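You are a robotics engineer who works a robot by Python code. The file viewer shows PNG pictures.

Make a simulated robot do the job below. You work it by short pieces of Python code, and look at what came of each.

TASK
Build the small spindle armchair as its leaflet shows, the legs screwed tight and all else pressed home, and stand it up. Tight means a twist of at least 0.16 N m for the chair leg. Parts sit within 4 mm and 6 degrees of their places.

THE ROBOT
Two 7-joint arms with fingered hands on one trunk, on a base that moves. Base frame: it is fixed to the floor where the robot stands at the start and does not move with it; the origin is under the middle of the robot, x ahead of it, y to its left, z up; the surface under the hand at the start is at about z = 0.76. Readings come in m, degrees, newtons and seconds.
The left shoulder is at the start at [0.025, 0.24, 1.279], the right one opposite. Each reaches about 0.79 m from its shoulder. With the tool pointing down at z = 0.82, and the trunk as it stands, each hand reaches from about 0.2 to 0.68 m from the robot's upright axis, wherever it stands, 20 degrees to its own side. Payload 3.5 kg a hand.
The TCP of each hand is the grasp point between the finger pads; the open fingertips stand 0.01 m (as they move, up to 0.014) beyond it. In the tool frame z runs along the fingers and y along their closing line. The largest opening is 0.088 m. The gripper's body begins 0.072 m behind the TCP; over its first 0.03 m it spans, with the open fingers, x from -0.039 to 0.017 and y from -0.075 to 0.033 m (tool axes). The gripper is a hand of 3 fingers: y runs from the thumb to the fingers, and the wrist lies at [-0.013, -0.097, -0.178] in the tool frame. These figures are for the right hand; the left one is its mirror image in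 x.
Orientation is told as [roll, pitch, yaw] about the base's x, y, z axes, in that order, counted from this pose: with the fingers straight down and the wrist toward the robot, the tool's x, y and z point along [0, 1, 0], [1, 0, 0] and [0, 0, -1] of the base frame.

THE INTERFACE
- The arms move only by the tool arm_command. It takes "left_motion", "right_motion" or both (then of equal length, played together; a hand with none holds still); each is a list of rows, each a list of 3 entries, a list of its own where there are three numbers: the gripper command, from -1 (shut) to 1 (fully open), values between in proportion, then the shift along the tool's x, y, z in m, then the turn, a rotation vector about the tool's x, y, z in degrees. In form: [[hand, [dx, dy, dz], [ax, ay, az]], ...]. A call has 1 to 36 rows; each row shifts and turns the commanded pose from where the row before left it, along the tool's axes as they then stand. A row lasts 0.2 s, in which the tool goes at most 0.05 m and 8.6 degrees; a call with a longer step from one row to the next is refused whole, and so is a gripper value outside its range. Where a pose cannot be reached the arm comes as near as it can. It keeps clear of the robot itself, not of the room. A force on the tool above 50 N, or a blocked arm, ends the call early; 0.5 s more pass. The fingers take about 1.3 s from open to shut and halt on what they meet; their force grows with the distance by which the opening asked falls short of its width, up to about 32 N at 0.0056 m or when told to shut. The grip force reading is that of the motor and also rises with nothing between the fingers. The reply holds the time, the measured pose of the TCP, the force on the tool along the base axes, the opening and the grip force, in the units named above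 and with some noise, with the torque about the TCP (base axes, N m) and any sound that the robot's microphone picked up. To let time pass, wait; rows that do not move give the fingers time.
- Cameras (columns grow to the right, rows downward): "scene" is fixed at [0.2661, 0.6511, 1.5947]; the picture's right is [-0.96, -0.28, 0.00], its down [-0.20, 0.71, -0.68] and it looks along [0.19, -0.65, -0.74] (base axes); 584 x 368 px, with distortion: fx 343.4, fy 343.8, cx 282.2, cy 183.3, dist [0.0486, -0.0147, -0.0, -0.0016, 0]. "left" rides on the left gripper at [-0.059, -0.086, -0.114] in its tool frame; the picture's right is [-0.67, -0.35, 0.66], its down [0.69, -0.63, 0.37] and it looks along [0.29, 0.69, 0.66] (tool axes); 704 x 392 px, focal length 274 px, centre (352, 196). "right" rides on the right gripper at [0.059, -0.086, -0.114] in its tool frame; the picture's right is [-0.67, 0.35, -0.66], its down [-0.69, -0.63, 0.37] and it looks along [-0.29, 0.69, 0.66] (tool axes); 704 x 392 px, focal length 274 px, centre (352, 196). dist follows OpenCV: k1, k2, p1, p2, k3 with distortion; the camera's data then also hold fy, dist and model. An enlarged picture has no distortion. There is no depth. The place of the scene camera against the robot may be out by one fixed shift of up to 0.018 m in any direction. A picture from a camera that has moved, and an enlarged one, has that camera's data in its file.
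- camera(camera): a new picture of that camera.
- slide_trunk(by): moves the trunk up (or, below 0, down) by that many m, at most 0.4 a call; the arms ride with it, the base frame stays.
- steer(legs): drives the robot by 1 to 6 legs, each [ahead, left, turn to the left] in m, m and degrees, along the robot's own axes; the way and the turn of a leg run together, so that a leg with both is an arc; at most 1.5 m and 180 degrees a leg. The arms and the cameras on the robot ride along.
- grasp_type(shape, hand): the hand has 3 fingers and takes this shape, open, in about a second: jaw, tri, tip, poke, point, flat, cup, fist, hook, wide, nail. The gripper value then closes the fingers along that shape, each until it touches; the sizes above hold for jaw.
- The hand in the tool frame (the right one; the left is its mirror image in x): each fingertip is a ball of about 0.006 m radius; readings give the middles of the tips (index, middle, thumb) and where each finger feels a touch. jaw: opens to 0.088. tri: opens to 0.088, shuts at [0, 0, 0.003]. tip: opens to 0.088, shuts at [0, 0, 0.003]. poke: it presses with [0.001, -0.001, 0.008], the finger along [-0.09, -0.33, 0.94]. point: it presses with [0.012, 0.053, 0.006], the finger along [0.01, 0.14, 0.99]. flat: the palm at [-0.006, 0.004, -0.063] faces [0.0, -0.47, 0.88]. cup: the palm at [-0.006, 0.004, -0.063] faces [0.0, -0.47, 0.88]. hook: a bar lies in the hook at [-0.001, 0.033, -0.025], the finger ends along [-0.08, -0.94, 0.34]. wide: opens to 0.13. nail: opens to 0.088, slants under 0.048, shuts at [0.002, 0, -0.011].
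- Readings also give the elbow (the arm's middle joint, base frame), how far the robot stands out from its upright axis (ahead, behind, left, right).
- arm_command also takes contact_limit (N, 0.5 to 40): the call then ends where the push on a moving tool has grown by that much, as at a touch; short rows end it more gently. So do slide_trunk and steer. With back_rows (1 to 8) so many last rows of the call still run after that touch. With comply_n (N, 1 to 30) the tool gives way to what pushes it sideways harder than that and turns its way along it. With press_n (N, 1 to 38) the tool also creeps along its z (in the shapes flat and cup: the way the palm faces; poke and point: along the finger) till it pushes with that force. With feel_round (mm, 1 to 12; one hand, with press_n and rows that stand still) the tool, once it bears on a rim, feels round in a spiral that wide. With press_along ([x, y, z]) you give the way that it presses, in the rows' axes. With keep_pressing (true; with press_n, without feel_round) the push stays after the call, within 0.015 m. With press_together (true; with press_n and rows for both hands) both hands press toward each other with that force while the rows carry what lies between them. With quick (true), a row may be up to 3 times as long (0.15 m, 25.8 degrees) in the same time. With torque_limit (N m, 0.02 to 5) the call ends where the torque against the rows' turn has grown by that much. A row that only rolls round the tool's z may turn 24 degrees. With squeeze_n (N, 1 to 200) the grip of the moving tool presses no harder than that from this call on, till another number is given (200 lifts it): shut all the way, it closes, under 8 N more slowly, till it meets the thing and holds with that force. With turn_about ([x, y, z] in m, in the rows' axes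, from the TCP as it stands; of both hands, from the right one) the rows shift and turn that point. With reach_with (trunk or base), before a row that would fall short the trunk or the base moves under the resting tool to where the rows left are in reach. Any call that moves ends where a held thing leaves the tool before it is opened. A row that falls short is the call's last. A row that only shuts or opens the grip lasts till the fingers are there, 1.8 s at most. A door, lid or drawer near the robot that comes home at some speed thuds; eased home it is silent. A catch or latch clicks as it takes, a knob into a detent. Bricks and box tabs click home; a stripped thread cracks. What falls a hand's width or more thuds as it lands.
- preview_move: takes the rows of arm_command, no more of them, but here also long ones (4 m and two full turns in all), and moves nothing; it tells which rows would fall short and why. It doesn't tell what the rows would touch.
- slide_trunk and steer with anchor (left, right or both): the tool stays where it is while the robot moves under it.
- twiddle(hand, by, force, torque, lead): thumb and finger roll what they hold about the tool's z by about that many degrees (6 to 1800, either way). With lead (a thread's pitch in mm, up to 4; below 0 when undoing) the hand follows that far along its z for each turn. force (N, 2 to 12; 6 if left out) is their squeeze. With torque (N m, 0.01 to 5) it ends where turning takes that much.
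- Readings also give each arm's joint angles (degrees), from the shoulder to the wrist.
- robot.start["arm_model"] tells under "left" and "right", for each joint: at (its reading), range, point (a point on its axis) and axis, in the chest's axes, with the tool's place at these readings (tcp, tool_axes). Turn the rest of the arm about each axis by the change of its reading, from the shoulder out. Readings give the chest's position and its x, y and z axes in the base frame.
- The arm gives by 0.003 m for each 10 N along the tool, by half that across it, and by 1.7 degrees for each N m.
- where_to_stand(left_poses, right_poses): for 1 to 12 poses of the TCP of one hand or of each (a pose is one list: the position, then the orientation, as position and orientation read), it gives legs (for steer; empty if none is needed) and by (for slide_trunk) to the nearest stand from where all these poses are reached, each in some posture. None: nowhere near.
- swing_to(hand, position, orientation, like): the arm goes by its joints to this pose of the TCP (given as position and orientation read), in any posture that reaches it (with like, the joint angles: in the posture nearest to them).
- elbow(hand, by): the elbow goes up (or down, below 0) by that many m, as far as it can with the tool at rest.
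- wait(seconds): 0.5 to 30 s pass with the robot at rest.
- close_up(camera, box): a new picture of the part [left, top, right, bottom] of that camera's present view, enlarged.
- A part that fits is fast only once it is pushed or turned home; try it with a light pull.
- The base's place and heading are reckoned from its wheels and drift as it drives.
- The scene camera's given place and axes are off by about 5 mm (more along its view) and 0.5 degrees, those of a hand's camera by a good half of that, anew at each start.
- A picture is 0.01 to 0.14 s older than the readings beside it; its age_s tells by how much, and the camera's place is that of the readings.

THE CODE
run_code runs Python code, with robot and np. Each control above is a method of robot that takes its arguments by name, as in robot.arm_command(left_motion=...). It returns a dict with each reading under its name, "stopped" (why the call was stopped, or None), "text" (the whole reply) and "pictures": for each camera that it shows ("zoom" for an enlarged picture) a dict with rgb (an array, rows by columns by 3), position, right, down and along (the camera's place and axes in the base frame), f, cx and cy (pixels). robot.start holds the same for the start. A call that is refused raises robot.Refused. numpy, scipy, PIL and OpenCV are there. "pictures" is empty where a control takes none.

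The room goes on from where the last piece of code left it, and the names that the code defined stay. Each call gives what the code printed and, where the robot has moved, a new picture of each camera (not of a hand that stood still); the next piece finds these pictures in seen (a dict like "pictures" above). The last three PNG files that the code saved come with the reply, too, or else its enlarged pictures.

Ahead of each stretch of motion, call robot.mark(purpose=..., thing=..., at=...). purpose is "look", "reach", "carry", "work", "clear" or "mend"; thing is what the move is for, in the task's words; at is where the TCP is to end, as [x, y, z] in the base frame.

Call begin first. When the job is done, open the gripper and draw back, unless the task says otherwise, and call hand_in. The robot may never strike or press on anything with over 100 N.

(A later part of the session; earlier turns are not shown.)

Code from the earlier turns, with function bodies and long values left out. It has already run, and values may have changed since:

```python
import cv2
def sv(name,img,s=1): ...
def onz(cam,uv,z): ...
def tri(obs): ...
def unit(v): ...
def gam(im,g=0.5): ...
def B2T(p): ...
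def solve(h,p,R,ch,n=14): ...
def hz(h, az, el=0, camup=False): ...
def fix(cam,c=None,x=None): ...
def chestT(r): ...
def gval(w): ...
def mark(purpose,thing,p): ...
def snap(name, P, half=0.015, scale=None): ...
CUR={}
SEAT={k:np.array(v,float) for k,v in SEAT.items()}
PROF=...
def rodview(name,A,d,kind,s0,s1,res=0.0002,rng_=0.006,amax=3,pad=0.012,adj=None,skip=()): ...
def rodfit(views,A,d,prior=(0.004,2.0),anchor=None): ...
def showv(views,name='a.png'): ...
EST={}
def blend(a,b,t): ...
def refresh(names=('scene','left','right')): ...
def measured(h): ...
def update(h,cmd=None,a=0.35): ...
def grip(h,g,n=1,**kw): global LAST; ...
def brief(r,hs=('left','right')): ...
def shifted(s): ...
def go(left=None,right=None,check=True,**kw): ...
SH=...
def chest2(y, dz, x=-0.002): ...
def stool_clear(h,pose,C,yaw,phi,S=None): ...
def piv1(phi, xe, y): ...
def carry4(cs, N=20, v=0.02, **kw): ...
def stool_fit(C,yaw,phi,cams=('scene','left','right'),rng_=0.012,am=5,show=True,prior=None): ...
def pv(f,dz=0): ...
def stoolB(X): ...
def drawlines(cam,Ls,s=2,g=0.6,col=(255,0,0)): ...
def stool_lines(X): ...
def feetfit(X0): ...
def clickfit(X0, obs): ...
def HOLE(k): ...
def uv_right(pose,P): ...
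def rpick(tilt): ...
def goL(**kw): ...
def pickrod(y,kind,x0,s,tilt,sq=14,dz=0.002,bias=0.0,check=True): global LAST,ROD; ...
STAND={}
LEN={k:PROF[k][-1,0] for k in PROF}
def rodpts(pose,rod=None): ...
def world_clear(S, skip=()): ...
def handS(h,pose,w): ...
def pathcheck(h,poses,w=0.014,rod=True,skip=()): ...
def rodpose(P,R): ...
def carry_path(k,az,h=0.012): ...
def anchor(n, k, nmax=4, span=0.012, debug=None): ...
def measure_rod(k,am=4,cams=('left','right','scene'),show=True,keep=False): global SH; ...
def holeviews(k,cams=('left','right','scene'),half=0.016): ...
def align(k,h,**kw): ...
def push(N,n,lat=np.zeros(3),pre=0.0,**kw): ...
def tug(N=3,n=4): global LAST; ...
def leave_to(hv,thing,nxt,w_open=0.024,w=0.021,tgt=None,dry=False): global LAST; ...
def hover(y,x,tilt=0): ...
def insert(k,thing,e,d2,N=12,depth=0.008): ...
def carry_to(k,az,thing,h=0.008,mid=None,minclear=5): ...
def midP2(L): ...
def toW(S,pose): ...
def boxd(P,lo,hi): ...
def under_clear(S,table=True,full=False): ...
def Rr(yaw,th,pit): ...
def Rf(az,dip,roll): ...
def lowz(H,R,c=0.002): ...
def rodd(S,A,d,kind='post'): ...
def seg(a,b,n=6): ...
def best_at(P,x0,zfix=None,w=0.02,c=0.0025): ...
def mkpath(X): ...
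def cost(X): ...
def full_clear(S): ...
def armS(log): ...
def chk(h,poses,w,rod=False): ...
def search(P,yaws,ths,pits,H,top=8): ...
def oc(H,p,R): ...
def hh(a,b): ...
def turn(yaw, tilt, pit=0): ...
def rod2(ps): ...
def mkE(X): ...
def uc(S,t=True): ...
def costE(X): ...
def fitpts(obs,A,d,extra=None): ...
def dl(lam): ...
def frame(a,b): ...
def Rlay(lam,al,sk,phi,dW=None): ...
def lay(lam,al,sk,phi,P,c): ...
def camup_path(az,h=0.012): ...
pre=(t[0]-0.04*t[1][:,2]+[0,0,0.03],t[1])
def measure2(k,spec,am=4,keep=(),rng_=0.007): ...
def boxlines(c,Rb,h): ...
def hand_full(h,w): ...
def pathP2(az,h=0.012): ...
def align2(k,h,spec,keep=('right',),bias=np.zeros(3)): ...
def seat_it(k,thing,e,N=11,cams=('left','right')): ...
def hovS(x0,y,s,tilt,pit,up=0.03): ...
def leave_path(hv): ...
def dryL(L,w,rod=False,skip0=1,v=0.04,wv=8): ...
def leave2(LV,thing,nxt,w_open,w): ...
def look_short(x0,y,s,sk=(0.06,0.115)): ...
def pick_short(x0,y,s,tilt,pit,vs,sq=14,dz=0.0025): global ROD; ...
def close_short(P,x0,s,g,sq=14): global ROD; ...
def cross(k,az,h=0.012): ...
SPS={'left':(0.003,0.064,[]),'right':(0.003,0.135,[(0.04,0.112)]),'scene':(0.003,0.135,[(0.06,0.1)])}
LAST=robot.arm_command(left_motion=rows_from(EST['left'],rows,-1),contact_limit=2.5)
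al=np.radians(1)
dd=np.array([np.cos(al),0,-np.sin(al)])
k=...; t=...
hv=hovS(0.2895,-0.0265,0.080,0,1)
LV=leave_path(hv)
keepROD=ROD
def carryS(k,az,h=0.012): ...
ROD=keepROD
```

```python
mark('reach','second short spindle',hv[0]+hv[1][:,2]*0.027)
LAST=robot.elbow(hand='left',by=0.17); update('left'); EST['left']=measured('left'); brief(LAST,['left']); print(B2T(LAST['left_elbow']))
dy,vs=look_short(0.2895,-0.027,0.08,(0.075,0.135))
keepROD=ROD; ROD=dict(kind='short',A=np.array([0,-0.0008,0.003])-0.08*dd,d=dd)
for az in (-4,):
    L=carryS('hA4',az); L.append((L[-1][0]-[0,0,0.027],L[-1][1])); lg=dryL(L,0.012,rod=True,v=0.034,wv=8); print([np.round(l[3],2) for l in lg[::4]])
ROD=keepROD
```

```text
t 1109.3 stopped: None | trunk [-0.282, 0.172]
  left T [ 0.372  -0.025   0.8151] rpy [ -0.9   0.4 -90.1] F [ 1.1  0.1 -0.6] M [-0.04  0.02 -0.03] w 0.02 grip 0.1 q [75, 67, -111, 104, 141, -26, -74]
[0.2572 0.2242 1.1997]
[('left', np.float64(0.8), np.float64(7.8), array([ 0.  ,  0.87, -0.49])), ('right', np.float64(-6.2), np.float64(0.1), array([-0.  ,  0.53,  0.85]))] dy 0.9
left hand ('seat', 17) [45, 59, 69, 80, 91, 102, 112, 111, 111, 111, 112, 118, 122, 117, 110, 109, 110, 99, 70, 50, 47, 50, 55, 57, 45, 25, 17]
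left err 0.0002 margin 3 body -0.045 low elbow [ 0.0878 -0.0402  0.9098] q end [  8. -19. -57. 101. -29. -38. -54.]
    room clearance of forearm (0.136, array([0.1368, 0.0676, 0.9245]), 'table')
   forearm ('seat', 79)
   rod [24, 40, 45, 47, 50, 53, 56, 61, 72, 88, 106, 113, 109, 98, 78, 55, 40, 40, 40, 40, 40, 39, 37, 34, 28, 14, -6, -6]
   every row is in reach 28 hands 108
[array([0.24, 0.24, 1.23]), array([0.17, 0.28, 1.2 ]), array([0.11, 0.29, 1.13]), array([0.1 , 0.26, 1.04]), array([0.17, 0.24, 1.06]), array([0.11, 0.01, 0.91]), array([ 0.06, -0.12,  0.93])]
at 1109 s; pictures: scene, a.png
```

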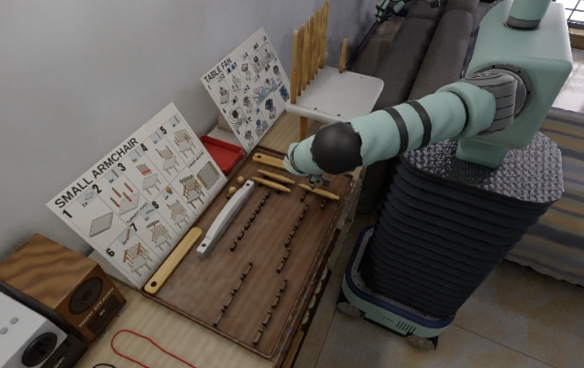

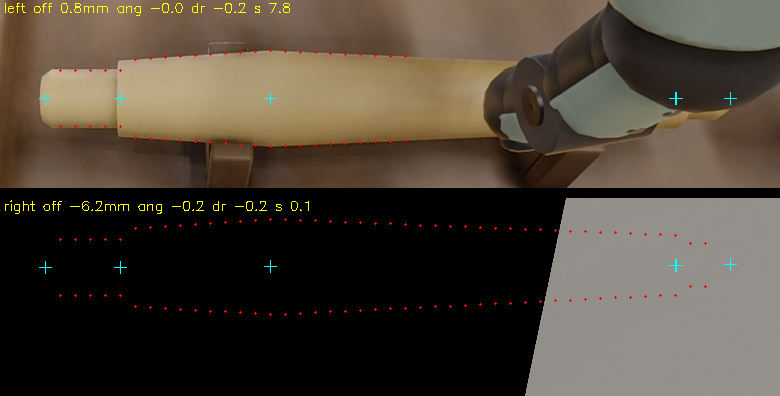

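```python
pick_short(0.2890,-0.027,0.080,0,1,vs,dz=0.0028)
L=carryS('hA4',-4); mark('carry','second short spindle',L[-1][0])
goL(left=L[:3],v=0.03,w=7,smooth=1,hold=1); assert not LAST['stopped']
def inhand(kind='short'):
    global ROD
    refresh(); p,R=EST['left']; A=p+R@ROD['A']; d=R@ROD['d']
    vs=[rodview('left',A,d,'short',0.003,0.064,rng_=0.008,amax=9),rodview('right',A,d,'short',0.003,0.135,rng_=0.008,amax=9,skip=[(0.06,0.1)]),rodview('scene',A,d,'short',0.003,0.135,rng_=0.008,amax=9,skip=[(0.06,0.09)])]
    vs=[v for v in vs if v]; showv(vs); A7,d7=rodfit([v for v in vs if v['score']>3.3],A,d,prior=(0.002,5)); s=(p-A7)@d7; print([round(v['score'],1) for v in vs],'s',round(s,4),'in hand',R.T@(A7+s*d7-p),R.T@d7); ROD=dict(kind=kind,A=R.T@(A7-p),d=R.T@d7)
inhand()
def cross4(az,h=0.012):
    U=EST['left']; t=rodpose(HOLE('hA4')-SH['left']+[0,0,h],hz('left',az)); pre=(t[0]-0.03*unit(t[1][:,2]*[1,1,0])+[0,0,0.025],t[1])
    m1=blend(U,pre,0.25); m1[0][2]=1.085; m1[0][0]=0.385; m2=blend(U,pre,0.7); m2[0][0]=0.36; m2[0][2]=1.085; return [m1,m2,pre,t]
L=cross4(-4); lg=dryL(L+[(L[-1][0]-[0,0,0.027],L[-1][1])],0.012,rod=True,v=0.03,wv=7); print([np.round(l[3],2) for l in lg[::3]])
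```

```text
off [ 0.5  1.1 -0.3]
t 1112.4 stopped: None | trunk [-0.282, 0.172]
  left T [ 0.3694 -0.0258  0.7882] rpy [ -0.8  -0.2 -90. ] F [ 0.7  2.6 -0.3] mean [-0.15  0.91  0.08] M [ 0.02 -0.01  0.01] w 0.0087 grip 14.2 q [70, 64, -108, 101, 140, -26, -77]
     touch [[-0.0051, 0.0071, 0.0018], [0.0095, 0.0061, 0.0019], [-0.0008, -0.0087, 0.0021]]
     tips [[-0.0038, 0.0102, 0.0034], [0.0087, 0.0103, 0.0027], [-0.0005, -0.0119, 0.0033]]
0.3 -0.3
{'kind': 'short', 'A': array([-0.0802,  0.0009,  0.0034]), 'd': array([ 0.9999, -0.0004, -0.0145])}
t 1116.2 stopped: None | trunk [-0.282, 0.172]
  left T [ 0.3773 -0.0728  1.0591] rpy [  88.9   -0.3 -144.8] F [-0.4 -0.2 -0.8] M [-0.02 -0.01  0.  ] w 0.008 grip 13.6 q [10, 53, -8, 116, 159, -76, -142]
     touch [[-0.0059, 0.0073, 0.0014], [0.0094, 0.0078, 0.0021], [-0.0002, -0.0082, 0.0024]]
   off target left [ 1.  -2.2  0.4] mm [0.1 0.4 0.3] elbow [0.0925 0.2411 1.0224]
[np.float64(7.9), np.float64(4.6)] s 0.0802 in hand [-0.      0.0006  0.001 ] [0.9998 0.02   0.001 ]
left hand ('seat', 13) [112, 108, 109, 109, 91, 66, 48, 44, 46, 49, 54, 54, 37, 19, 13]
left err 0.0001 margin 3 body -0.045 low elbow [ 0.0835 -0.0308  0.9079] q end [  7. -19. -56. 101. -31. -35. -54.]
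    room clearance of forearm (0.141, array([0.1276, 0.0656, 0.9216]), 'table')
   forearm ('seat', 75)
   rod [85, 64, 46, 39, 40, 40, 40, 40, 39, 38, 35, 32, 26, 11, -6, -6]
   left hand would fall short: row 12 (row 12: the arm would meet the robot's body; short by 0.024 m and 3.0 degrees; another posture of the arm reaches the last pose; with reach_with the robot looks for a place from which the rows are in reach) 16 hands 107
[array([0.1 , 0.23, 1.01]), array([0.15, 0.22, 1.02]), array([0.13, 0.07, 0.92]), array([ 0.06, -0.07,  0.91]), array([ 0.05, -0.12,  0.93])]
at 1116 s; pictures: scene, left, a.png
```

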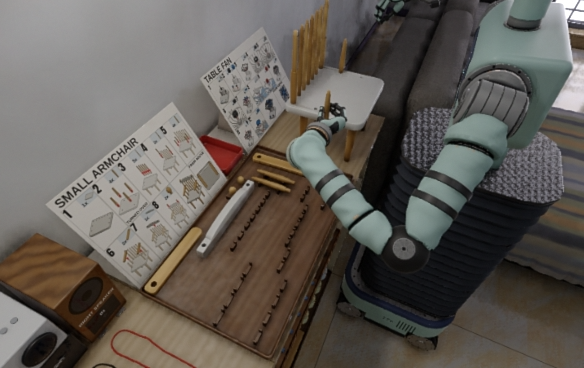

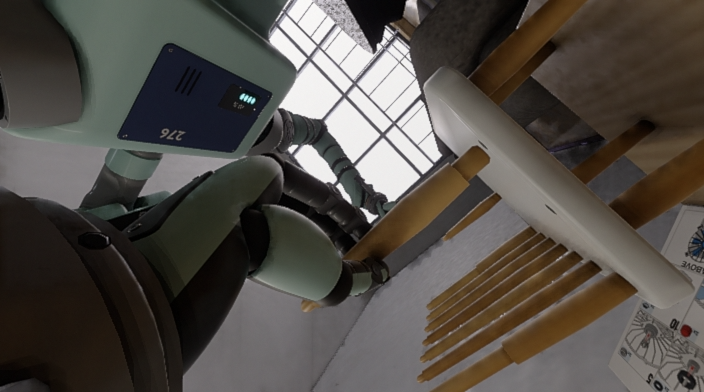

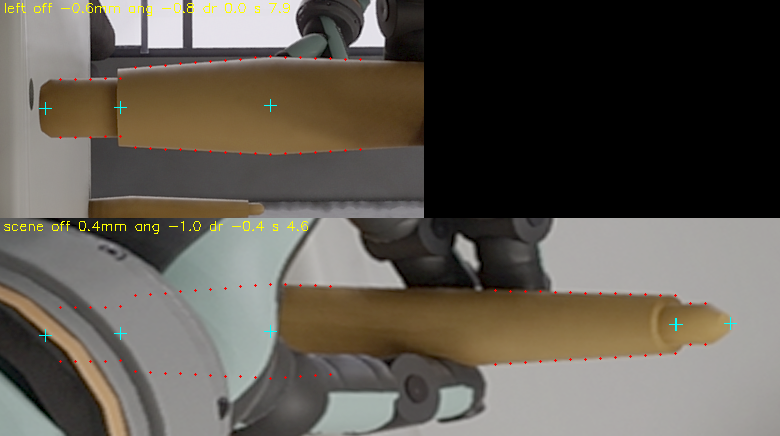

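```python
LAST=robot.elbow(hand='left',by=0.2); update('left'); EST['left']=measured('left'); brief(LAST,['left']); print(B2T(LAST['left_elbow']))
inhand()
L=cross4(-3); lg=dryL(L+[(L[-1][0]-[0,0,0.027],L[-1][1])],0.012,rod=True,v=0.03,wv=7); print([np.round(l[3],2) for l in lg[::3]])
assert min(full_clear(S)[1] for S in armS(lg))>20
goL(left=L,v=0.03,w=7,smooth=1,hold=1); assert not LAST['stopped']
k='hA4'; e,d2,ok=measure2(k,SPS,am=7,rng_=0.007); holeviews(k)
```

```text
t 1116.8 stopped: None | trunk [-0.282, 0.172]
  left T [ 0.3775 -0.0728  1.059 ] rpy [  89.    -0.4 -144.7] F [ 0.  -0.6  0.1] M [ 0.01  0.02 -0.02] w 0.008 grip 13.8 q [12, 58, -12, 116, 163, -71, -149]
     touch [[-0.0056, 0.0078, 0.0022], [0.0098, 0.0064, 0.0018], [0.0008, -0.0078, 0.0013]]
  + left hand out of reach, approached as far as the arm can row 1
[0.0977 0.2541 1.0465]
[np.float64(7.7), np.float64(4.5)] s 0.0802 in hand [-0.      0.0001 -0.0001] [0.9997 0.0251 0.0059]
left hand ('seat', 14) [111, 108, 109, 109, 90, 65, 47, 43, 45, 48, 53, 53, 37, 19, 14]
left err 0.0002 margin 3 body -0.045 low elbow [ 0.0866 -0.0285  0.908 ] q end [  8. -19. -57. 100. -34. -35. -50.]
    room clearance of forearm (0.139, array([0.1312, 0.0696, 0.9234]), 'table')
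   forearm ('seat', 74)
   rod [86, 65, 47, 39, 40, 40, 40, 40, 40, 38, 35, 32, 26, 11, -6, -6]
   left hand would fall short: row 12 (row 12: the arm would meet the robot's body; short by 0.024 m and 3.0 degrees; another posture of the arm reaches the last pose; with reach_with the robot looks for a place from which the rows are in reach) 16 hands 105
[array([0.11, 0.25, 1.03]), array([0.18, 0.24, 1.07]), array([0.13, 0.07, 0.92]), array([ 0.06, -0.07,  0.91]), array([ 0.06, -0.12,  0.93])]
Traceback (most recent call last):
  File "code288", line 5, in <module>
    goL(left=L,v=0.03,w=7,smooth=1,hold=1); assert not LAST['stopped']
    ~~~^^^^^^^^^^^^^^^^^^^^^^^^^^^^^^^^^^^
  File "code178", line 2, in goL
    r=go(**kw)
  File "code90", line 8, in go
    if 'short' in t: raise RuntimeError(t)
                     ^^^^^^^^^^^^^^^^^^^^^
RuntimeError: left hand would fall short: row 12 (row 12: the arm would meet the robot's body; short by 0.025 m and 3.0 degrees; another posture of the arm reaches the last pose; with reach_with the robot looks for a place from which the rows are in reach)
left fingertips at the last pose, as now bent (base frame): [[0.292, -0.514, 1.044], [0.292, -0.513, 1.058], [0.297, -0.492, 1.048]]
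at 1117 s; pictures: scene, a.png
```

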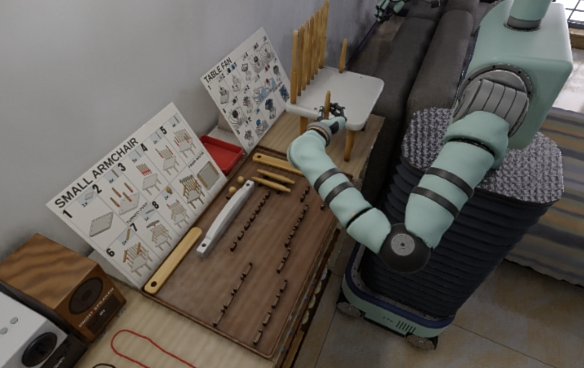

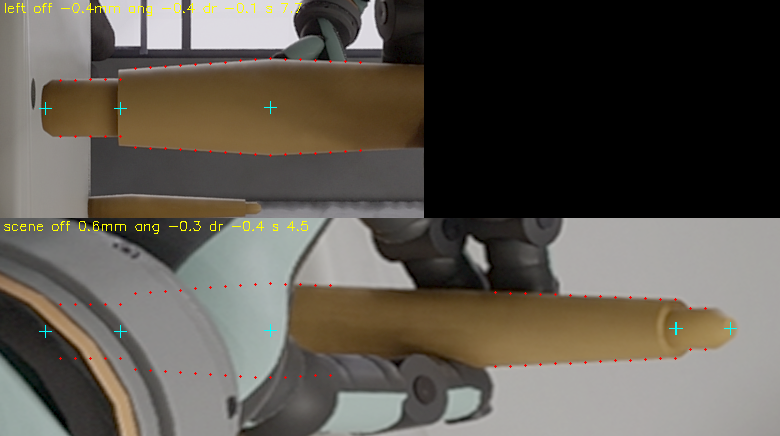

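```python
U=EST['left']; W=(np.array([0.39,-0.37,1.08]),rodpose(np.zeros(3),hz('left',-28))[1]); m1=blend(U,W,0.4); m1[0][2]=1.085; m1[0][0]=0.395
lg=dryL([m1,W],0.012,rod=True,v=0.03,wv=7); print([(np.round(l[3],2),np.round(l[5][4:])) for l in lg[::2]])
assert min(full_clear(S)[1] for S in armS(lg))>20
goL(left=[m1,W],v=0.033,w=7,smooth=1); assert not LAST['stopped']
LAST=robot.elbow(hand='left',by=0.16); update('left'); EST['left']=measured('left'); brief(LAST,['left']); print(B2T(LAST['left_elbow']))
k='hA4'; inhand()
t=rodpose(HOLE(k)-SH['left']+[0,0,0.010],hz('left',-3)); pre=(t[0]+[-0.008,0.008,0.022],t[1]); L=[pre,t]
lg=dryL(L+[(L[-1][0]-[0,0,0.025],L[-1][1])],0.012,rod=True,v=0.02,wv=6,skip0=0); print([np.round(l[3],2) for l in lg[::2]])
```

```text
left hand ('seat', 36) [109, 105, 106, 108, 105, 80, 58, 42, 38, 37, 36]
left err 0.0001 margin 13 body 0.058 low elbow [0.1695 0.0136 0.9318] q end [ 27.   7. -44. 122.  36. -43. -76.]
    room clearance of forearm (0.12, array([0.1695, 0.0136, 0.9318]), 'table')
   forearm ('seat', 60)
   rod [87, 66, 46, 36, 38, 39, 38, 38, 37, 36, 35, 35]
   every row is in reach 12 hands 176
[(array([0.11, 0.24, 1.03]), array([ 151.,  -58., -146.])), (array([0.14, 0.23, 1.03]), array([ 134.,  -41., -140.])), (array([0.19, 0.22, 1.05]), array([ 109.,  -20., -126.])), (array([0.2 , 0.16, 1.  ]), array([ 62., -26., -86.])), (array([0.19, 0.07, 0.95]), array([ 46., -39., -78.])), (array([0.17, 0.01, 0.93]), array([ 36., -43., -76.]))]
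t 1119.6 stopped: stopped in row 11 (left hand): the held thing left the tool; the commanded pose is now the measured one | trunk [-0.282, 0.173]
  left T [ 0.3911 -0.3624  1.0809] rpy [  90.6   -1.2 -119. ] F [ 0.9 -0.5  0.7] M [0.02 0.   0.01] w 0.0 grip 10.1 q [27, 9, -43, 123, 39, -43, -78]
  + stopped in row 11 (left hand) the held thing left the tool; the commanded pose is now the measured one
   off target left [0.7 7.3 2. ] mm [ 0.1 -0.3 -1. ] elbow [0.1674 0.0232 0.9342]
Traceback (most recent call last):
  File "code289", line 4, in <module>
    goL(left=[m1,W],v=0.033,w=7,smooth=1); assert not LAST['stopped']
                                                  ^^^^^^^^^^^^^^^^^^^
AssertionError
at 1120 s; pictures: scene, left
```

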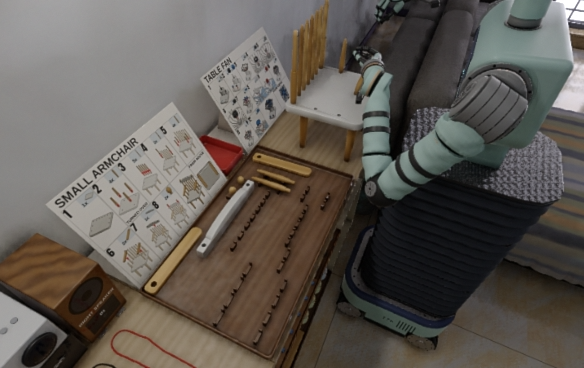

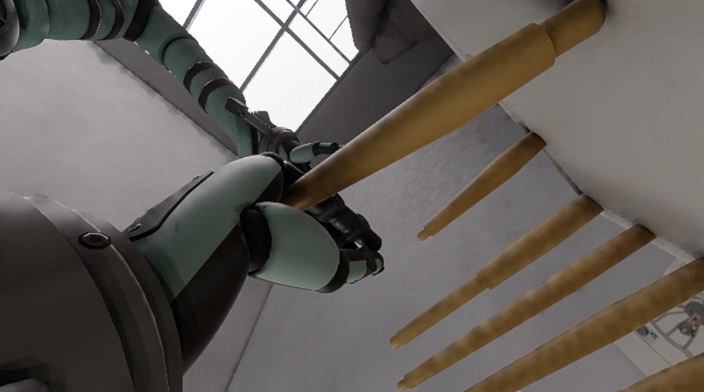

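```python
EST['left']=measured('left'); refresh(); p,R=EST['left']; print(p,R,LAST['left_fingertips'],LAST.get('heard'))
z=snap('scene',np.array([0.35,-0.32,1.02]),half=0.08); zr=snap('right',np.array([0.35,-0.33,1.02]),half=0.09)
sv('a.png',cv2.resize(gam(z['rgb'],0.6),None,fx=2,fy=2,interpolation=cv2.INTER_CUBIC)); sv('b.png',cv2.resize(gam(zr['rgb'],0.55),None,fx=2,fy=2,interpolation=cv2.INTER_CUBIC)); sv('c.png',cv2.resize(gam(CUR['left']['rgb'],0.6),None,fx=2,fy=2,interpolation=cv2.INTER_CUBIC))
```

```text
[ 0.3907 -0.3627  1.082 ] [[ 0.0017 -0.4846  0.8747]
 [ 0.0232 -0.8745 -0.4845]
 [ 0.9997  0.0211  0.0097]] [[-0.0049, 0.0049, 0.0039], [0.0094, 0.0043, 0.0022], [0.0006, -0.0051, 0.0033]] None
at 1120 s; pictures: a.png, b.png, c.png
```

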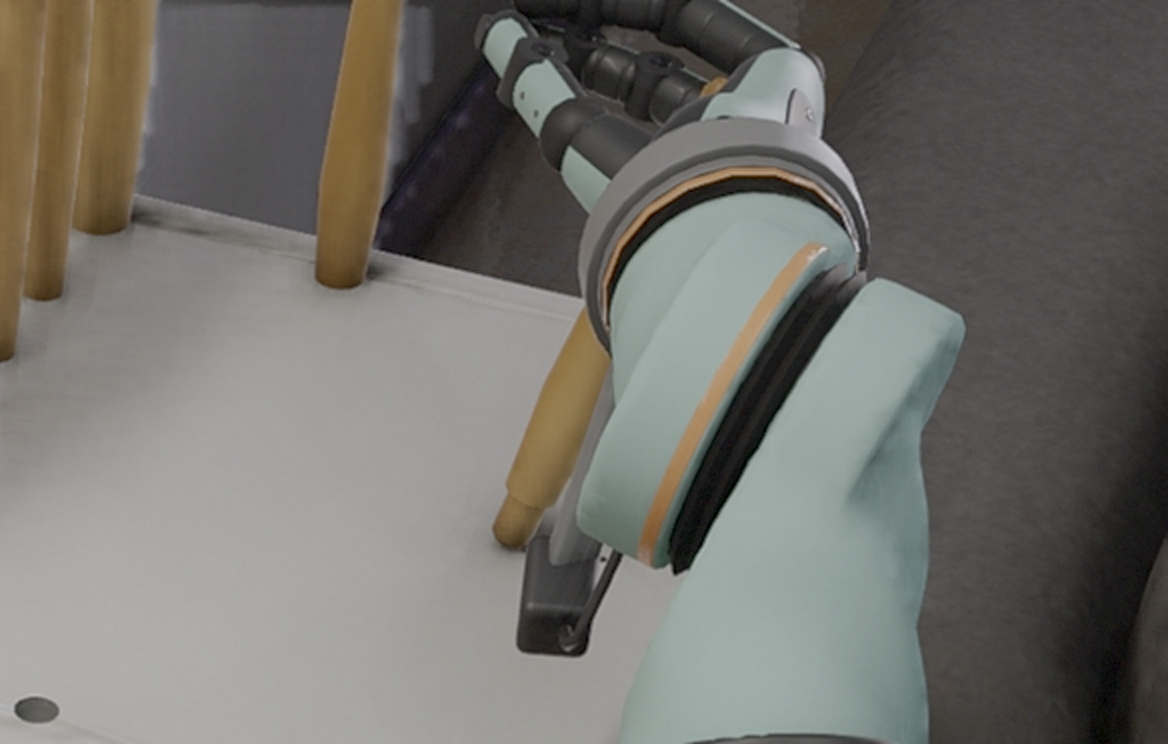

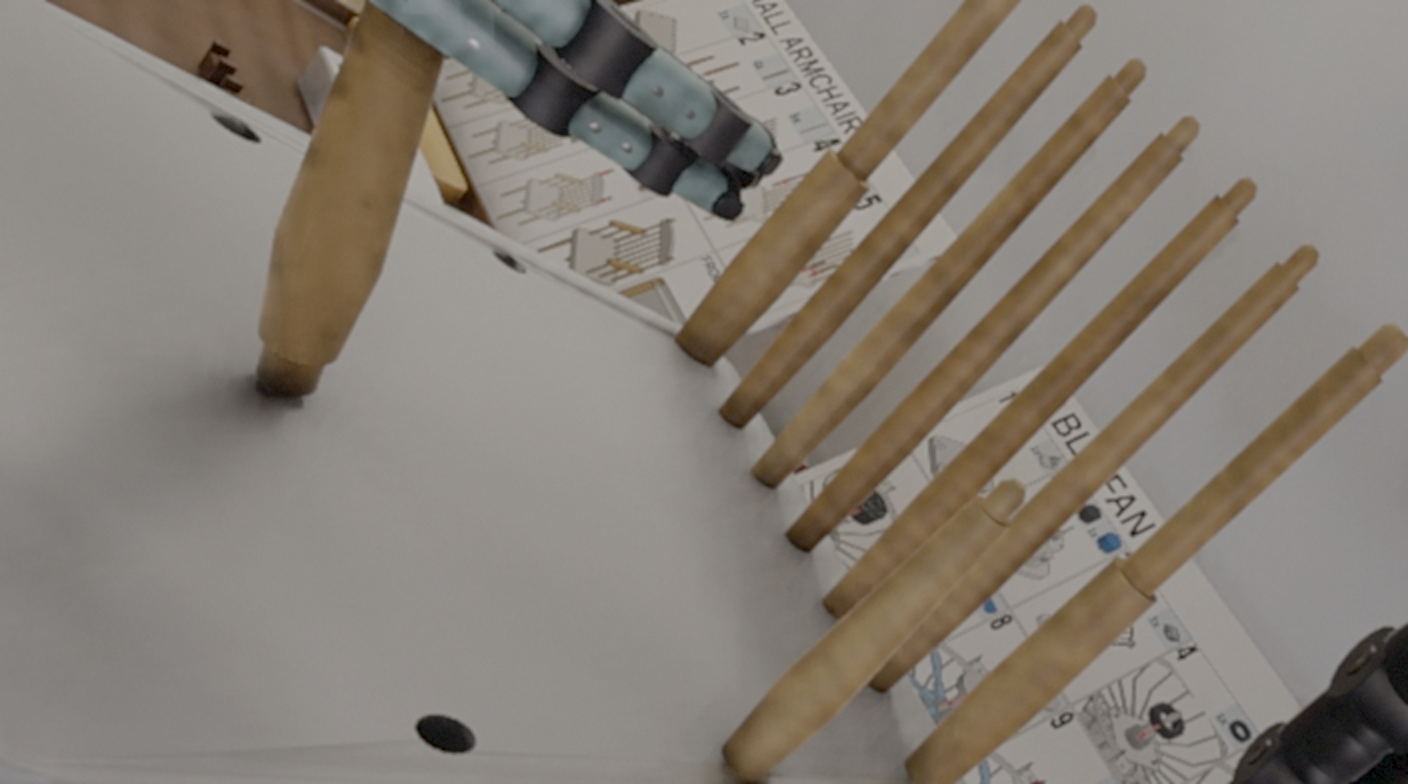

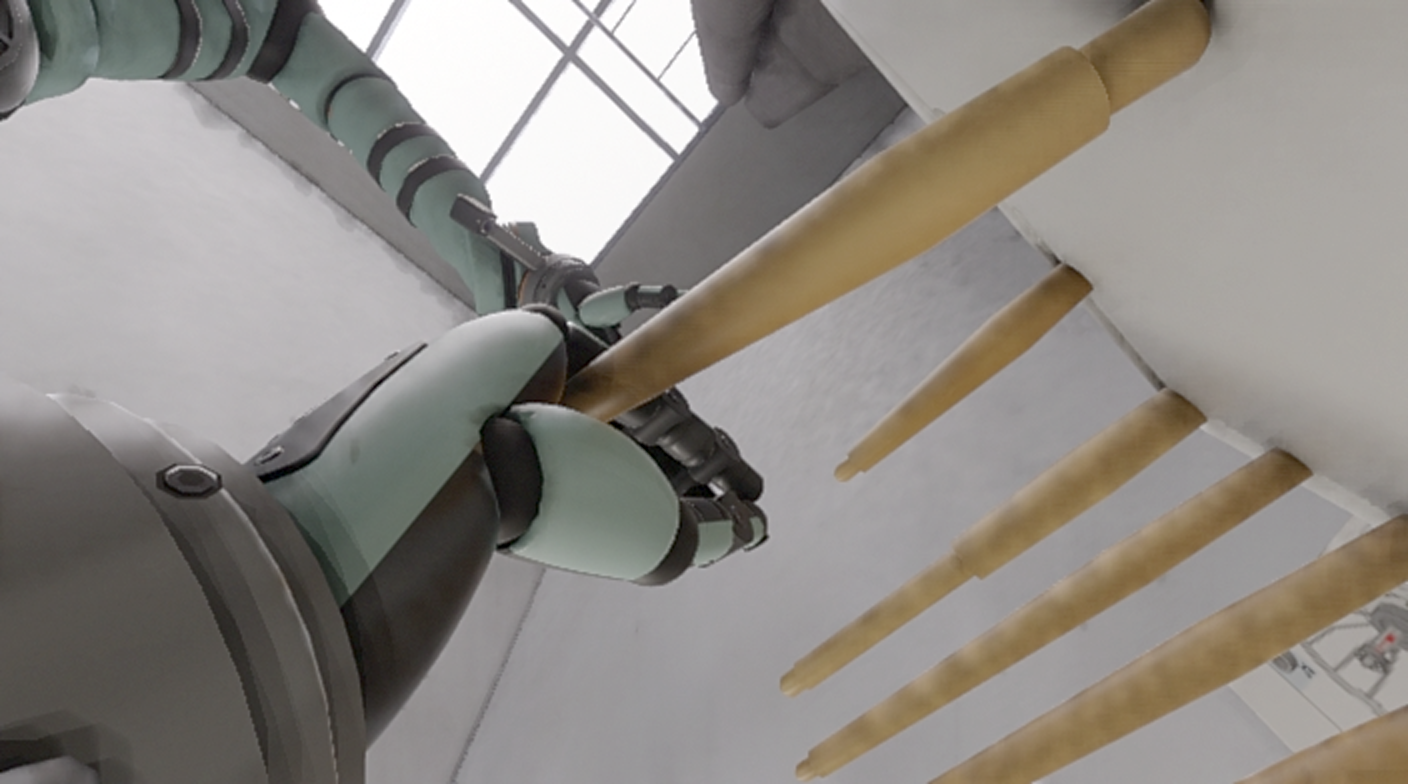

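```python
import inspect
refresh()
print(PROF['short'],LEN, SEAT)
print(LAST['text'])
from PIL import Image
for n in ['scene','left','right']:
    im=CUR[n]['rgb']; Image.fromarray(im).resize((im.shape[1]*2,im.shape[0]*2),Image.LANCZOS).save(f'/tmp/c_{n}.png')
```

```text
[[0.     0.0058]
 [0.015  0.0058]
 [0.0151 0.0078]
 [0.045  0.0098]
 [0.126  0.0062]
 [0.1261 0.0045]
 [0.137  0.0045]] {'leg': np.float64(0.1855), 'spindle': np.float64(0.2425), 'post': np.float64(0.246), 'short': np.float64(0.137)} {'hP1': array([0.   , 0.122, 0.   ]), 'hP2': array([ 0.   , -0.122,  0.   ]), 'hA1': array([-0.0765,  0.122 ,  0.    ]), 'hA2': array([-0.1545,  0.122 ,  0.    ]), 'hA3': array([-0.0765, -0.122 ,  0.    ]), 'hA4': array([-0.1545, -0.122 ,  0.    ]), 'hS1': array([0.   , 0.076, 0.   ]), 'hS2': array([0.   , 0.038, 0.   ]), 'hS3': array([0., 0., 0.]), 'hS4': array([ 0.   , -0.038,  0.   ]), 'hS5': array([ 0.   , -0.076,  0.   ])}
clock: 1119.6
left_position: [0.3227, -0.4253, 1.0809]
left_orientation: [90.6, -1.2, -128.7]
left_wrist_force: [0.8, -0.6, 0.7]
left_torque: [0.02, 0.0, 0.01]
left_gripper_width: 0.0
left_finger_force: 10.1
left_shape: jaw
left_fingertips: [[-0.0049, 0.0049, 0.0039], [0.0094, 0.0043, 0.0022], [0.0006, -0.0051, 0.0033]]
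left_joint angles: [26.8, 9.1, -43.2, 122.8, 38.9, -43.2, -77.9]
left_elbow: [0.1689, -0.0056, 0.9342]
right_position: [0.2708, -0.6432, 1.0973]
right_orientation: [0.0, -29.9, 27.9]
right_wrist_force: [-0.2, -0.4, 0.2]
right_torque: [0.01, 0.01, -0.02]
right_gripper_width: 0.0028
right_finger_force: 0.1
right_shape: jaw
right_fingertips: [[0.0053, 0.0072, 0.0036], [-0.0091, 0.0072, 0.003], [0.0001, -0.007, 0.001]]
right_joint angles: [-37.0, 82.1, 39.9, 124.8, 132.0, -34.8, -29.2]
right_elbow: [-0.1652, -0.7554, 1.2]
left joints allow a turn about the tool's z of: [300.0, -100.0]
trunk travel left (down, up): [-0.282, 0.173]
robot x, y, heading: [-0.0442, -0.23, -10.1]
stands out: [0.412, 0.251, 0.329, 0.599]
chest position: [-0.0486, -0.2298, 1.2081]
chest axes: [[0.982, -0.1706, -0.0808], [0.1713, 0.9852, 0.0011], [0.0794, -0.0149, 0.9967]]
stops so far: 1
stopped in row 11 (left hand): the held thing left the tool; the commanded pose is now the measured one
at 1120 s; pictures: c_scene.png, c_left.png, c_right.png
```

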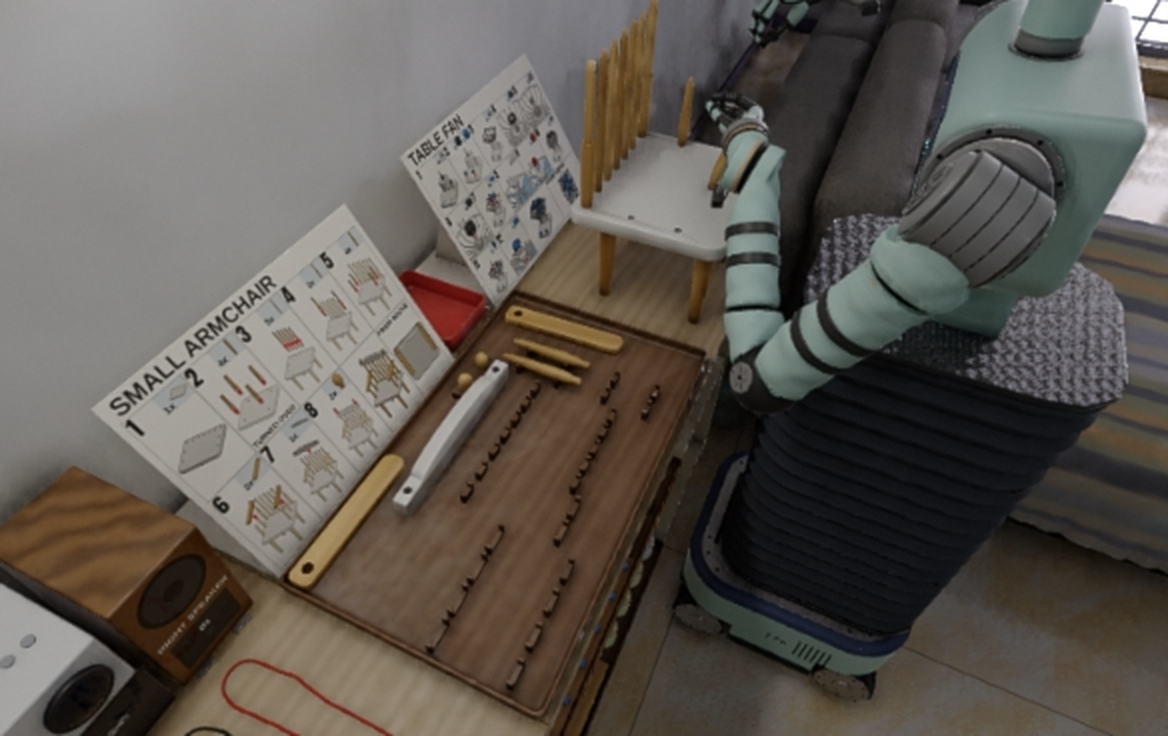

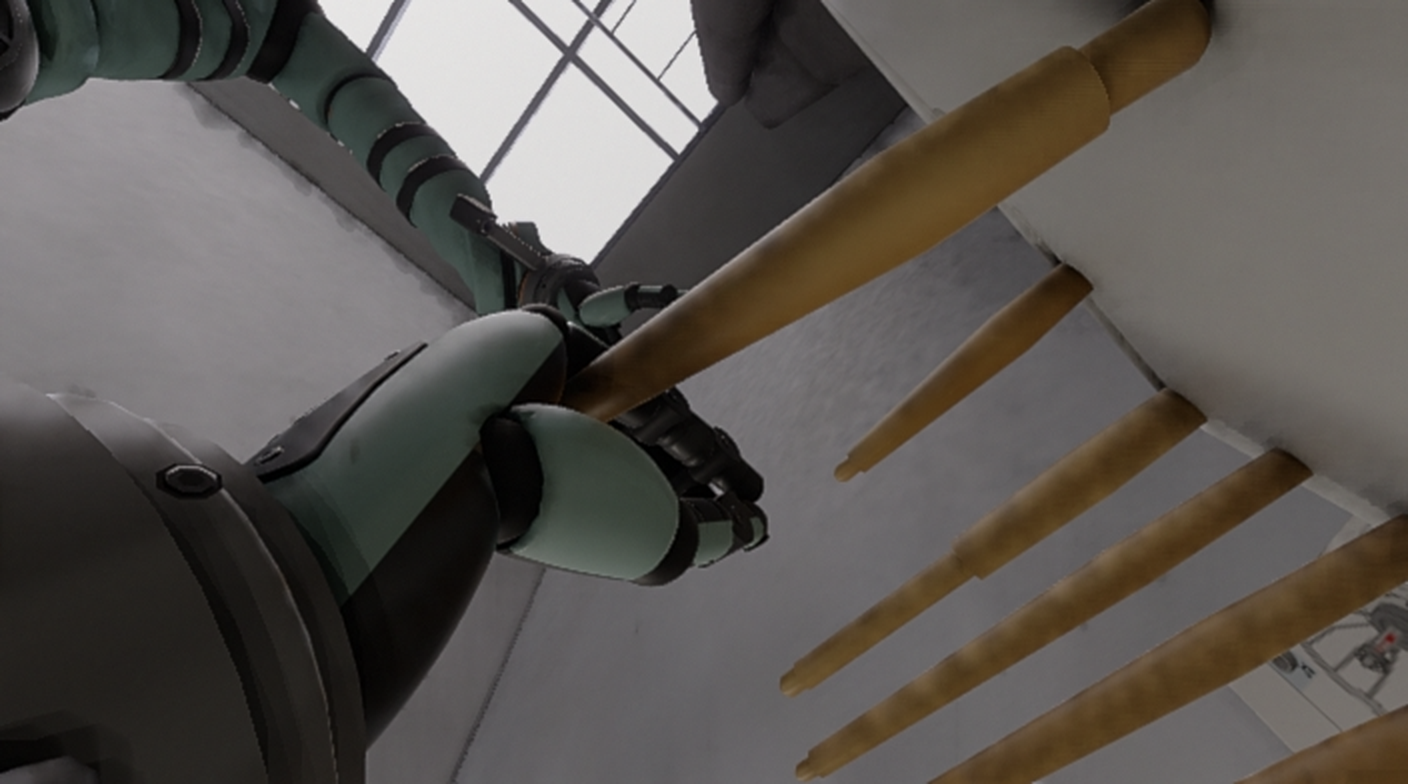

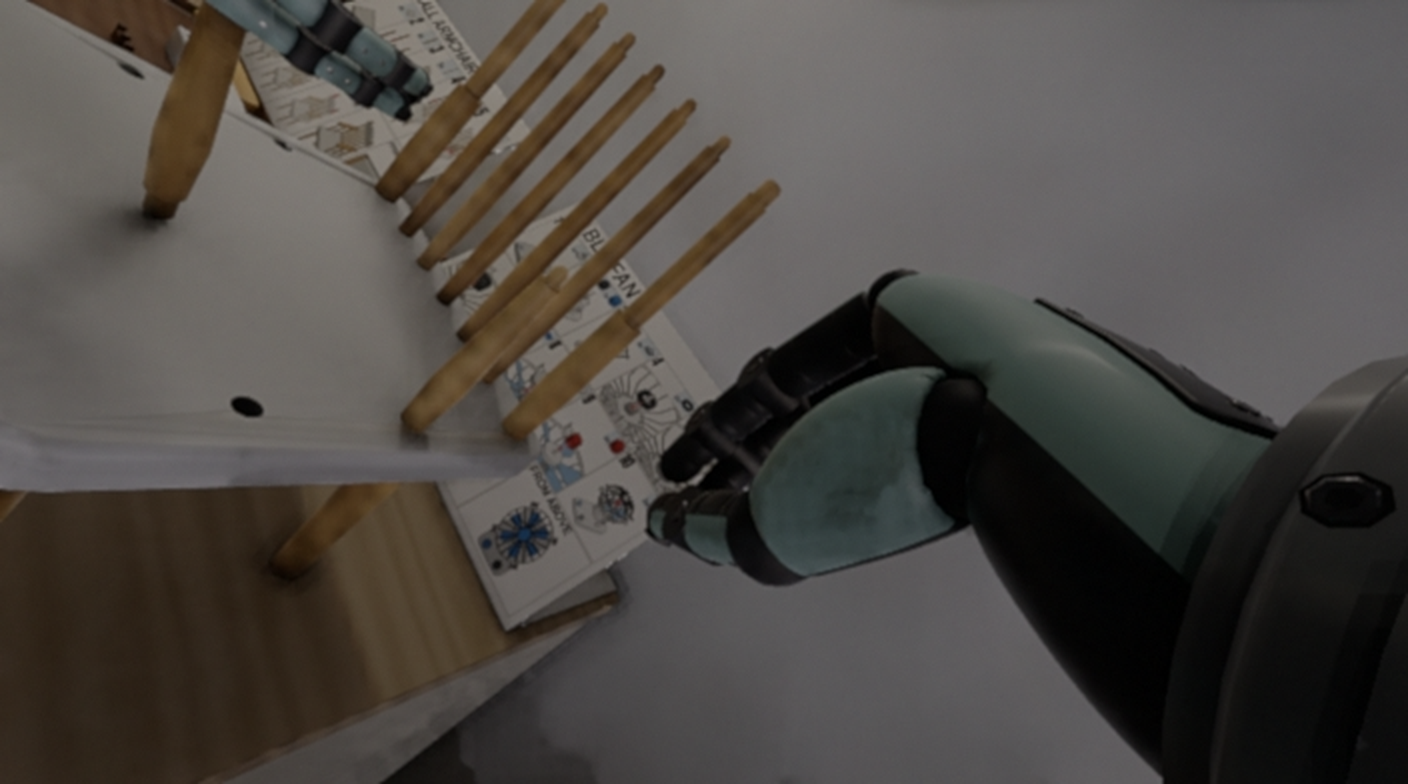

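```python
p,R=EST['left']=measured('left')
print(p,np.round(R,3))
cl,cr,cs=fix(CUR['left']),fix(CUR['right']),fix(CUR['scene'])
cl=shifted(SH['left'])(cl); cr=shifted(SH['right'])(cr); cs=shifted(SH['scene'])(cs)
print(SH)
Pf,e=tri([(cl,(1185/2,18/2)),(cr,(158/2,208/2))]); print('foot',Pf,e, onz(cr,(158/2,210/2),0.9595))
Ps,e=tri([(cl,(1085/2,88/2)),(cr,(167/2,186/2))]); print('shoulder',Ps,e)
Pt,e=tri([(cl,(590/2,395/2)),(cr,(222/2,15/2))]); print('top',Pt,e)
A=Pf; d=unit(Pt-Pf); print(d)
for it in range(2):
    vs=[rodview('left',A,d,'short',0.003,0.115,rng_=0.008,amax=8,adj=shifted(SH['left'])),rodview('right',A,d,'short',0.003,0.105,rng_=0.008,amax=8,adj=shifted(SH['right']))]
    vs=[v for v in vs if v]
    A,d=rodfit(vs,A,d,prior=(0.01,10)); print(A,d,np.degrees(np.arccos(d[2])))
showv(vs)
```

```text
[ 0.3907 -0.3627  1.082 ] [[ 0.002 -0.485  0.875]
 [ 0.023 -0.874 -0.485]
 [ 1.     0.021  0.01 ]]
{'left': array([ 0.001 , -0.0003,  0.002 ]), 'right': array([-0.001 , -0.0004,  0.0001]), 'scene': array([ 0.0001,  0.0001, -0.    ])}
foot [ 0.3639 -0.329   0.961 ] [0.0002 0.0002] [ 0.3649 -0.3281  0.9595]
shoulder [ 0.3615 -0.3303  0.9748] [0.0001 0.0001]
top [ 0.3392 -0.3391  1.0663] [0.0059 0.0059]
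[-0.2275 -0.0933  0.9693]
[ 0.3647 -0.3291  0.9612] [-0.2225 -0.1162  0.968 ] 14.538063649170608
[ 0.3647 -0.3292  0.9612] [-0.2223 -0.1159  0.9681] 14.516759571617248
at 1120 s; pictures: a.png
```

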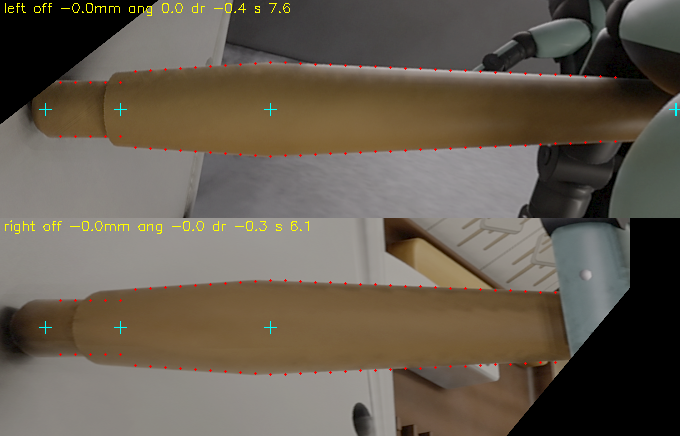

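```python
A0,d0=A.copy(),d.copy(); A0[2]=0.9603
p,R=EST['left']; u=-unit(d0*[1,1,0])
tip=A0+0.137*d0; print('tip in tool',R.T@(tip-SH['left']-p))
w1=(p+u*0.019+[0,0,-0.014],R); w2=(p+u*0.027+[0,0,-0.016],R)
print(world_clear(toW(hand_full('left',0.0),w2)))
mark('mend','short arm spindle',w2[0])
go(left=[w1],v=0.003,contact_limit=2.5,quiet=True); print(LAST['stopped'])
if not LAST['stopped']:
    go(left=[w2],v=0.0012,contact_limit=2.5,hold=4,quiet=True); print(LAST['stopped'],LAST.get('heard'))
EST['left']=measured('left'); brief(LAST,['left']); refresh()
def standfit(A,d,s1=0.095,am=9):
    for it in range(2):
        vs=[rodview('left',A,d,'short',0.003,s1,rng_=0.008,amax=am,adj=shifted(SH['left'])),rodview('right',A,d,'short',0.003,s1,rng_=0.008,amax=am,adj=shifted(SH['right']))]
        vs=[v for v in vs if v]; A,d=rodfit(vs,A,d,prior=(0.01,10)); print(np.round(A,4),np.round(d,4),round(np.degrees(np.arccos(d[2])),1),[round(v['score'],1) for v in vs]); am=3
    showv(vs); return A,d
A,d=standfit(np.array([0.3647,-0.3292,0.9592]),np.array([0,0,1.]))
```

```text
tip in tool [ 0.0092  0.0123 -0.0588]
('seat', 22)
None
None None
t 1124.6 stopped: None | trunk [-0.282, 0.173]
  left T [ 0.4156 -0.3499  1.0649] rpy [  90.5   -1.2 -119.1] F [-0.6 -0.5 -1.1] mean [ 0.19 -0.06  0.1 ] M [ 0.01 -0.01  0.01] w 0.0 grip 13.6 q [31, 16, -44, 119, 40, -35, -77]
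[ 0.3647 -0.3293  0.9592] [0.0137 0.0078 0.9999] 0.9 [np.float64(7.4), np.float64(6.5)]
[ 0.3648 -0.3292  0.9592] [0.0135 0.0055 0.9999] 0.8 [np.float64(7.6), np.float64(6.4)]
at 1125 s; pictures: scene, left, a.png
```

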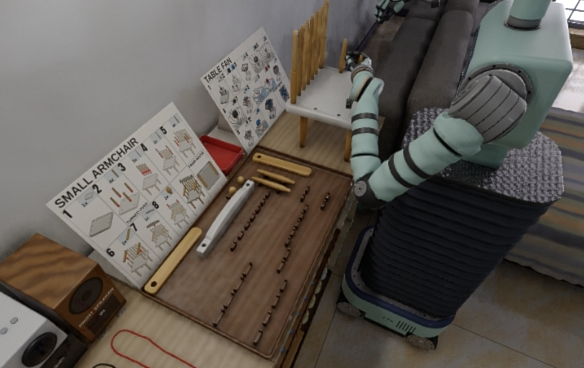

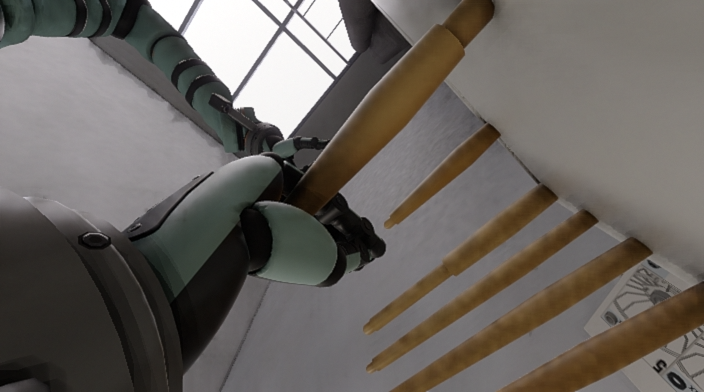

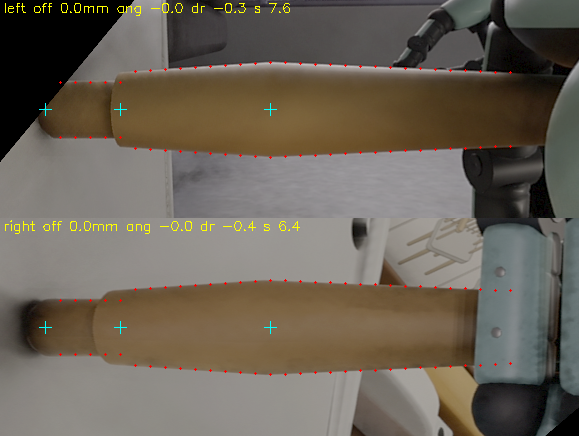

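```python
mark('mend','short arm spindle',EST['left'][0])
grip('left',gval(0.036),n=2)
EST['left']=measured('left'); refresh(); A,d=standfit(A,d)
p,R=EST['left']; P=A+d*(p[2]+SH['left'][2]-A[2])/d[2]-SH['left']; print('rod in tool',R.T@(P-p), LAST.get('left_touch'))
```

```text
t 1126.1 stopped: None | trunk [-0.282, 0.173]
  left T [ 0.4156 -0.35    1.0649] rpy [  90.5   -1.2 -119.1] F [0.8 0.7 0.6] mean [-0.03 -0.04  0.18] M [0.   0.03 0.04] w 0.0352 grip 0.0 q [31, 16, -44, 119, 40, -35, -77]
     tips [[-0.0053, 0.0239, 0.0032], [0.0096, 0.0241, 0.003], [-0.0004, -0.0256, 0.0026]]
[ 0.3647 -0.3291  0.9592] [0.0003 0.0018 1.    ] 0.1 [np.float64(7.4), np.float64(6.4)]
[ 0.3648 -0.3292  0.9592] [0.0001 0.0028 1.    ] 0.2 [np.float64(7.5), np.float64(6.4)]
rod in tool [ 0.0003  0.0056 -0.0552] None
at 1127 s; pictures: scene, left, a.png
```

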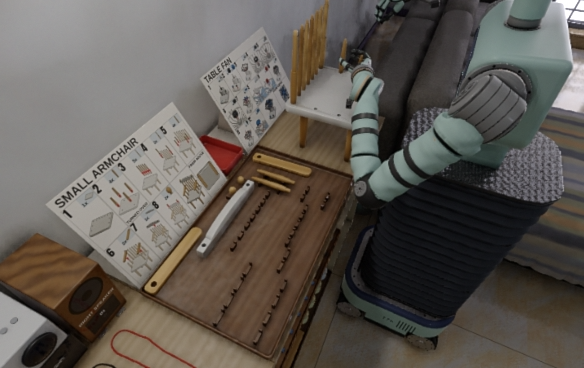

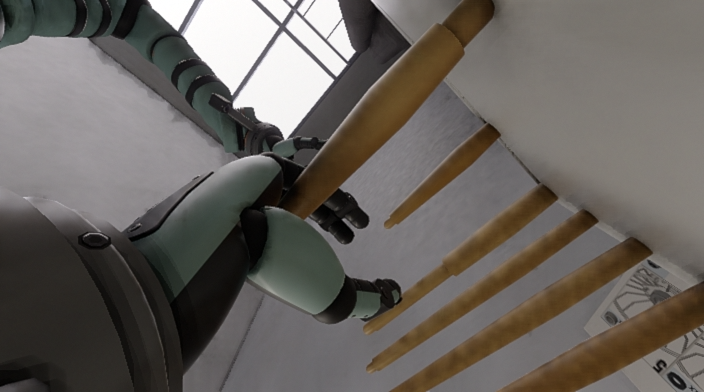

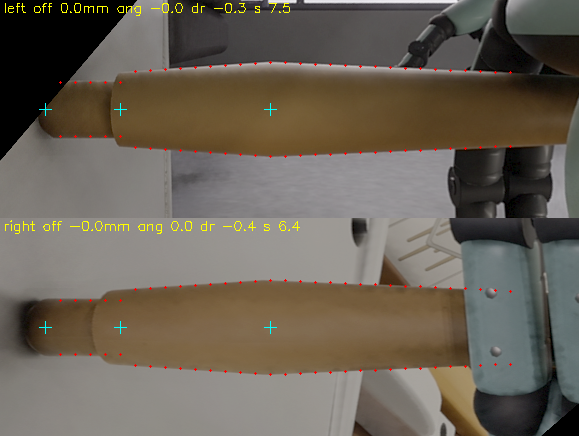

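```python
p,R=EST['left']; R2=hz('left',-29)
Prod=np.array([0.3648,-0.3292,1.0645])-SH['left']; g=np.array([0,-0.0008,0.0033]); t=(Prod-R2@g,R2)
print(t[0], t[0]-p)
ROD=dict(kind='short',A=R2.T@(np.array([0.3648,-0.3292,0.959])-SH['left']-t[0]),d=R2.T@np.array([0,0,1.]))
for az in (-29,-20,-10):
    th=rodpose(HOLE('hA4')-SH['left']+[0,0,0.008],hz('left',az)); L=[t,(t[0]+[0,0,0.01],R2),th,(th[0]-[0,0,0.023],th[1])]
    lg=dryL(L,0.015)
    print(az,th[0])
```

```text
[ 0.3605 -0.328   1.0625] [-0.0542  0.0225 -0.0037]
left hand ('seat', 7) [25, 29, 31, 28, 19, 7]
left err 0.0000 margin 16 body 0.017 low elbow [0.1602 0.009  0.9287] q end [ 26.  -2. -52. 110.  24. -37. -77.]
    room clearance of forearm (0.123, array([0.1602, 0.009 , 0.9287]), 'table')
   forearm ('seat', 42)
   every row is in reach 7 hands 115
-29 [ 0.3703 -0.4433  1.0703]
left hand ('seat', 7) [25, 29, 31, 28, 20, 7]
left err 0.0000 margin 13 body -0.012 low elbow [ 0.1371 -0.011   0.9204] q end [ 18. -10. -52. 109.   9. -40. -75.]
    room clearance of forearm (0.127, array([0.1602, 0.0598, 0.9338]), 'table')
   forearm ('seat_', 66)
   every row is in reach 7 hands 110
-20 [ 0.3702 -0.4438  1.0703]
left hand ('seat', 16) [25, 29, 31, 31, 26, 16]
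left err 0.0001 margin 4 body -0.045 low elbow [ 0.1119 -0.0329  0.9151] q end [  8. -19. -54. 106. -10. -38. -72.]
    room clearance of forearm (0.127, array([0.1602, 0.0598, 0.9338]), 'table')
   forearm ('seat', 74)
   every row is in reach 7 hands 105
-10 [ 0.3702 -0.4444  1.0703]
at 1127 s; pictures: scene
```

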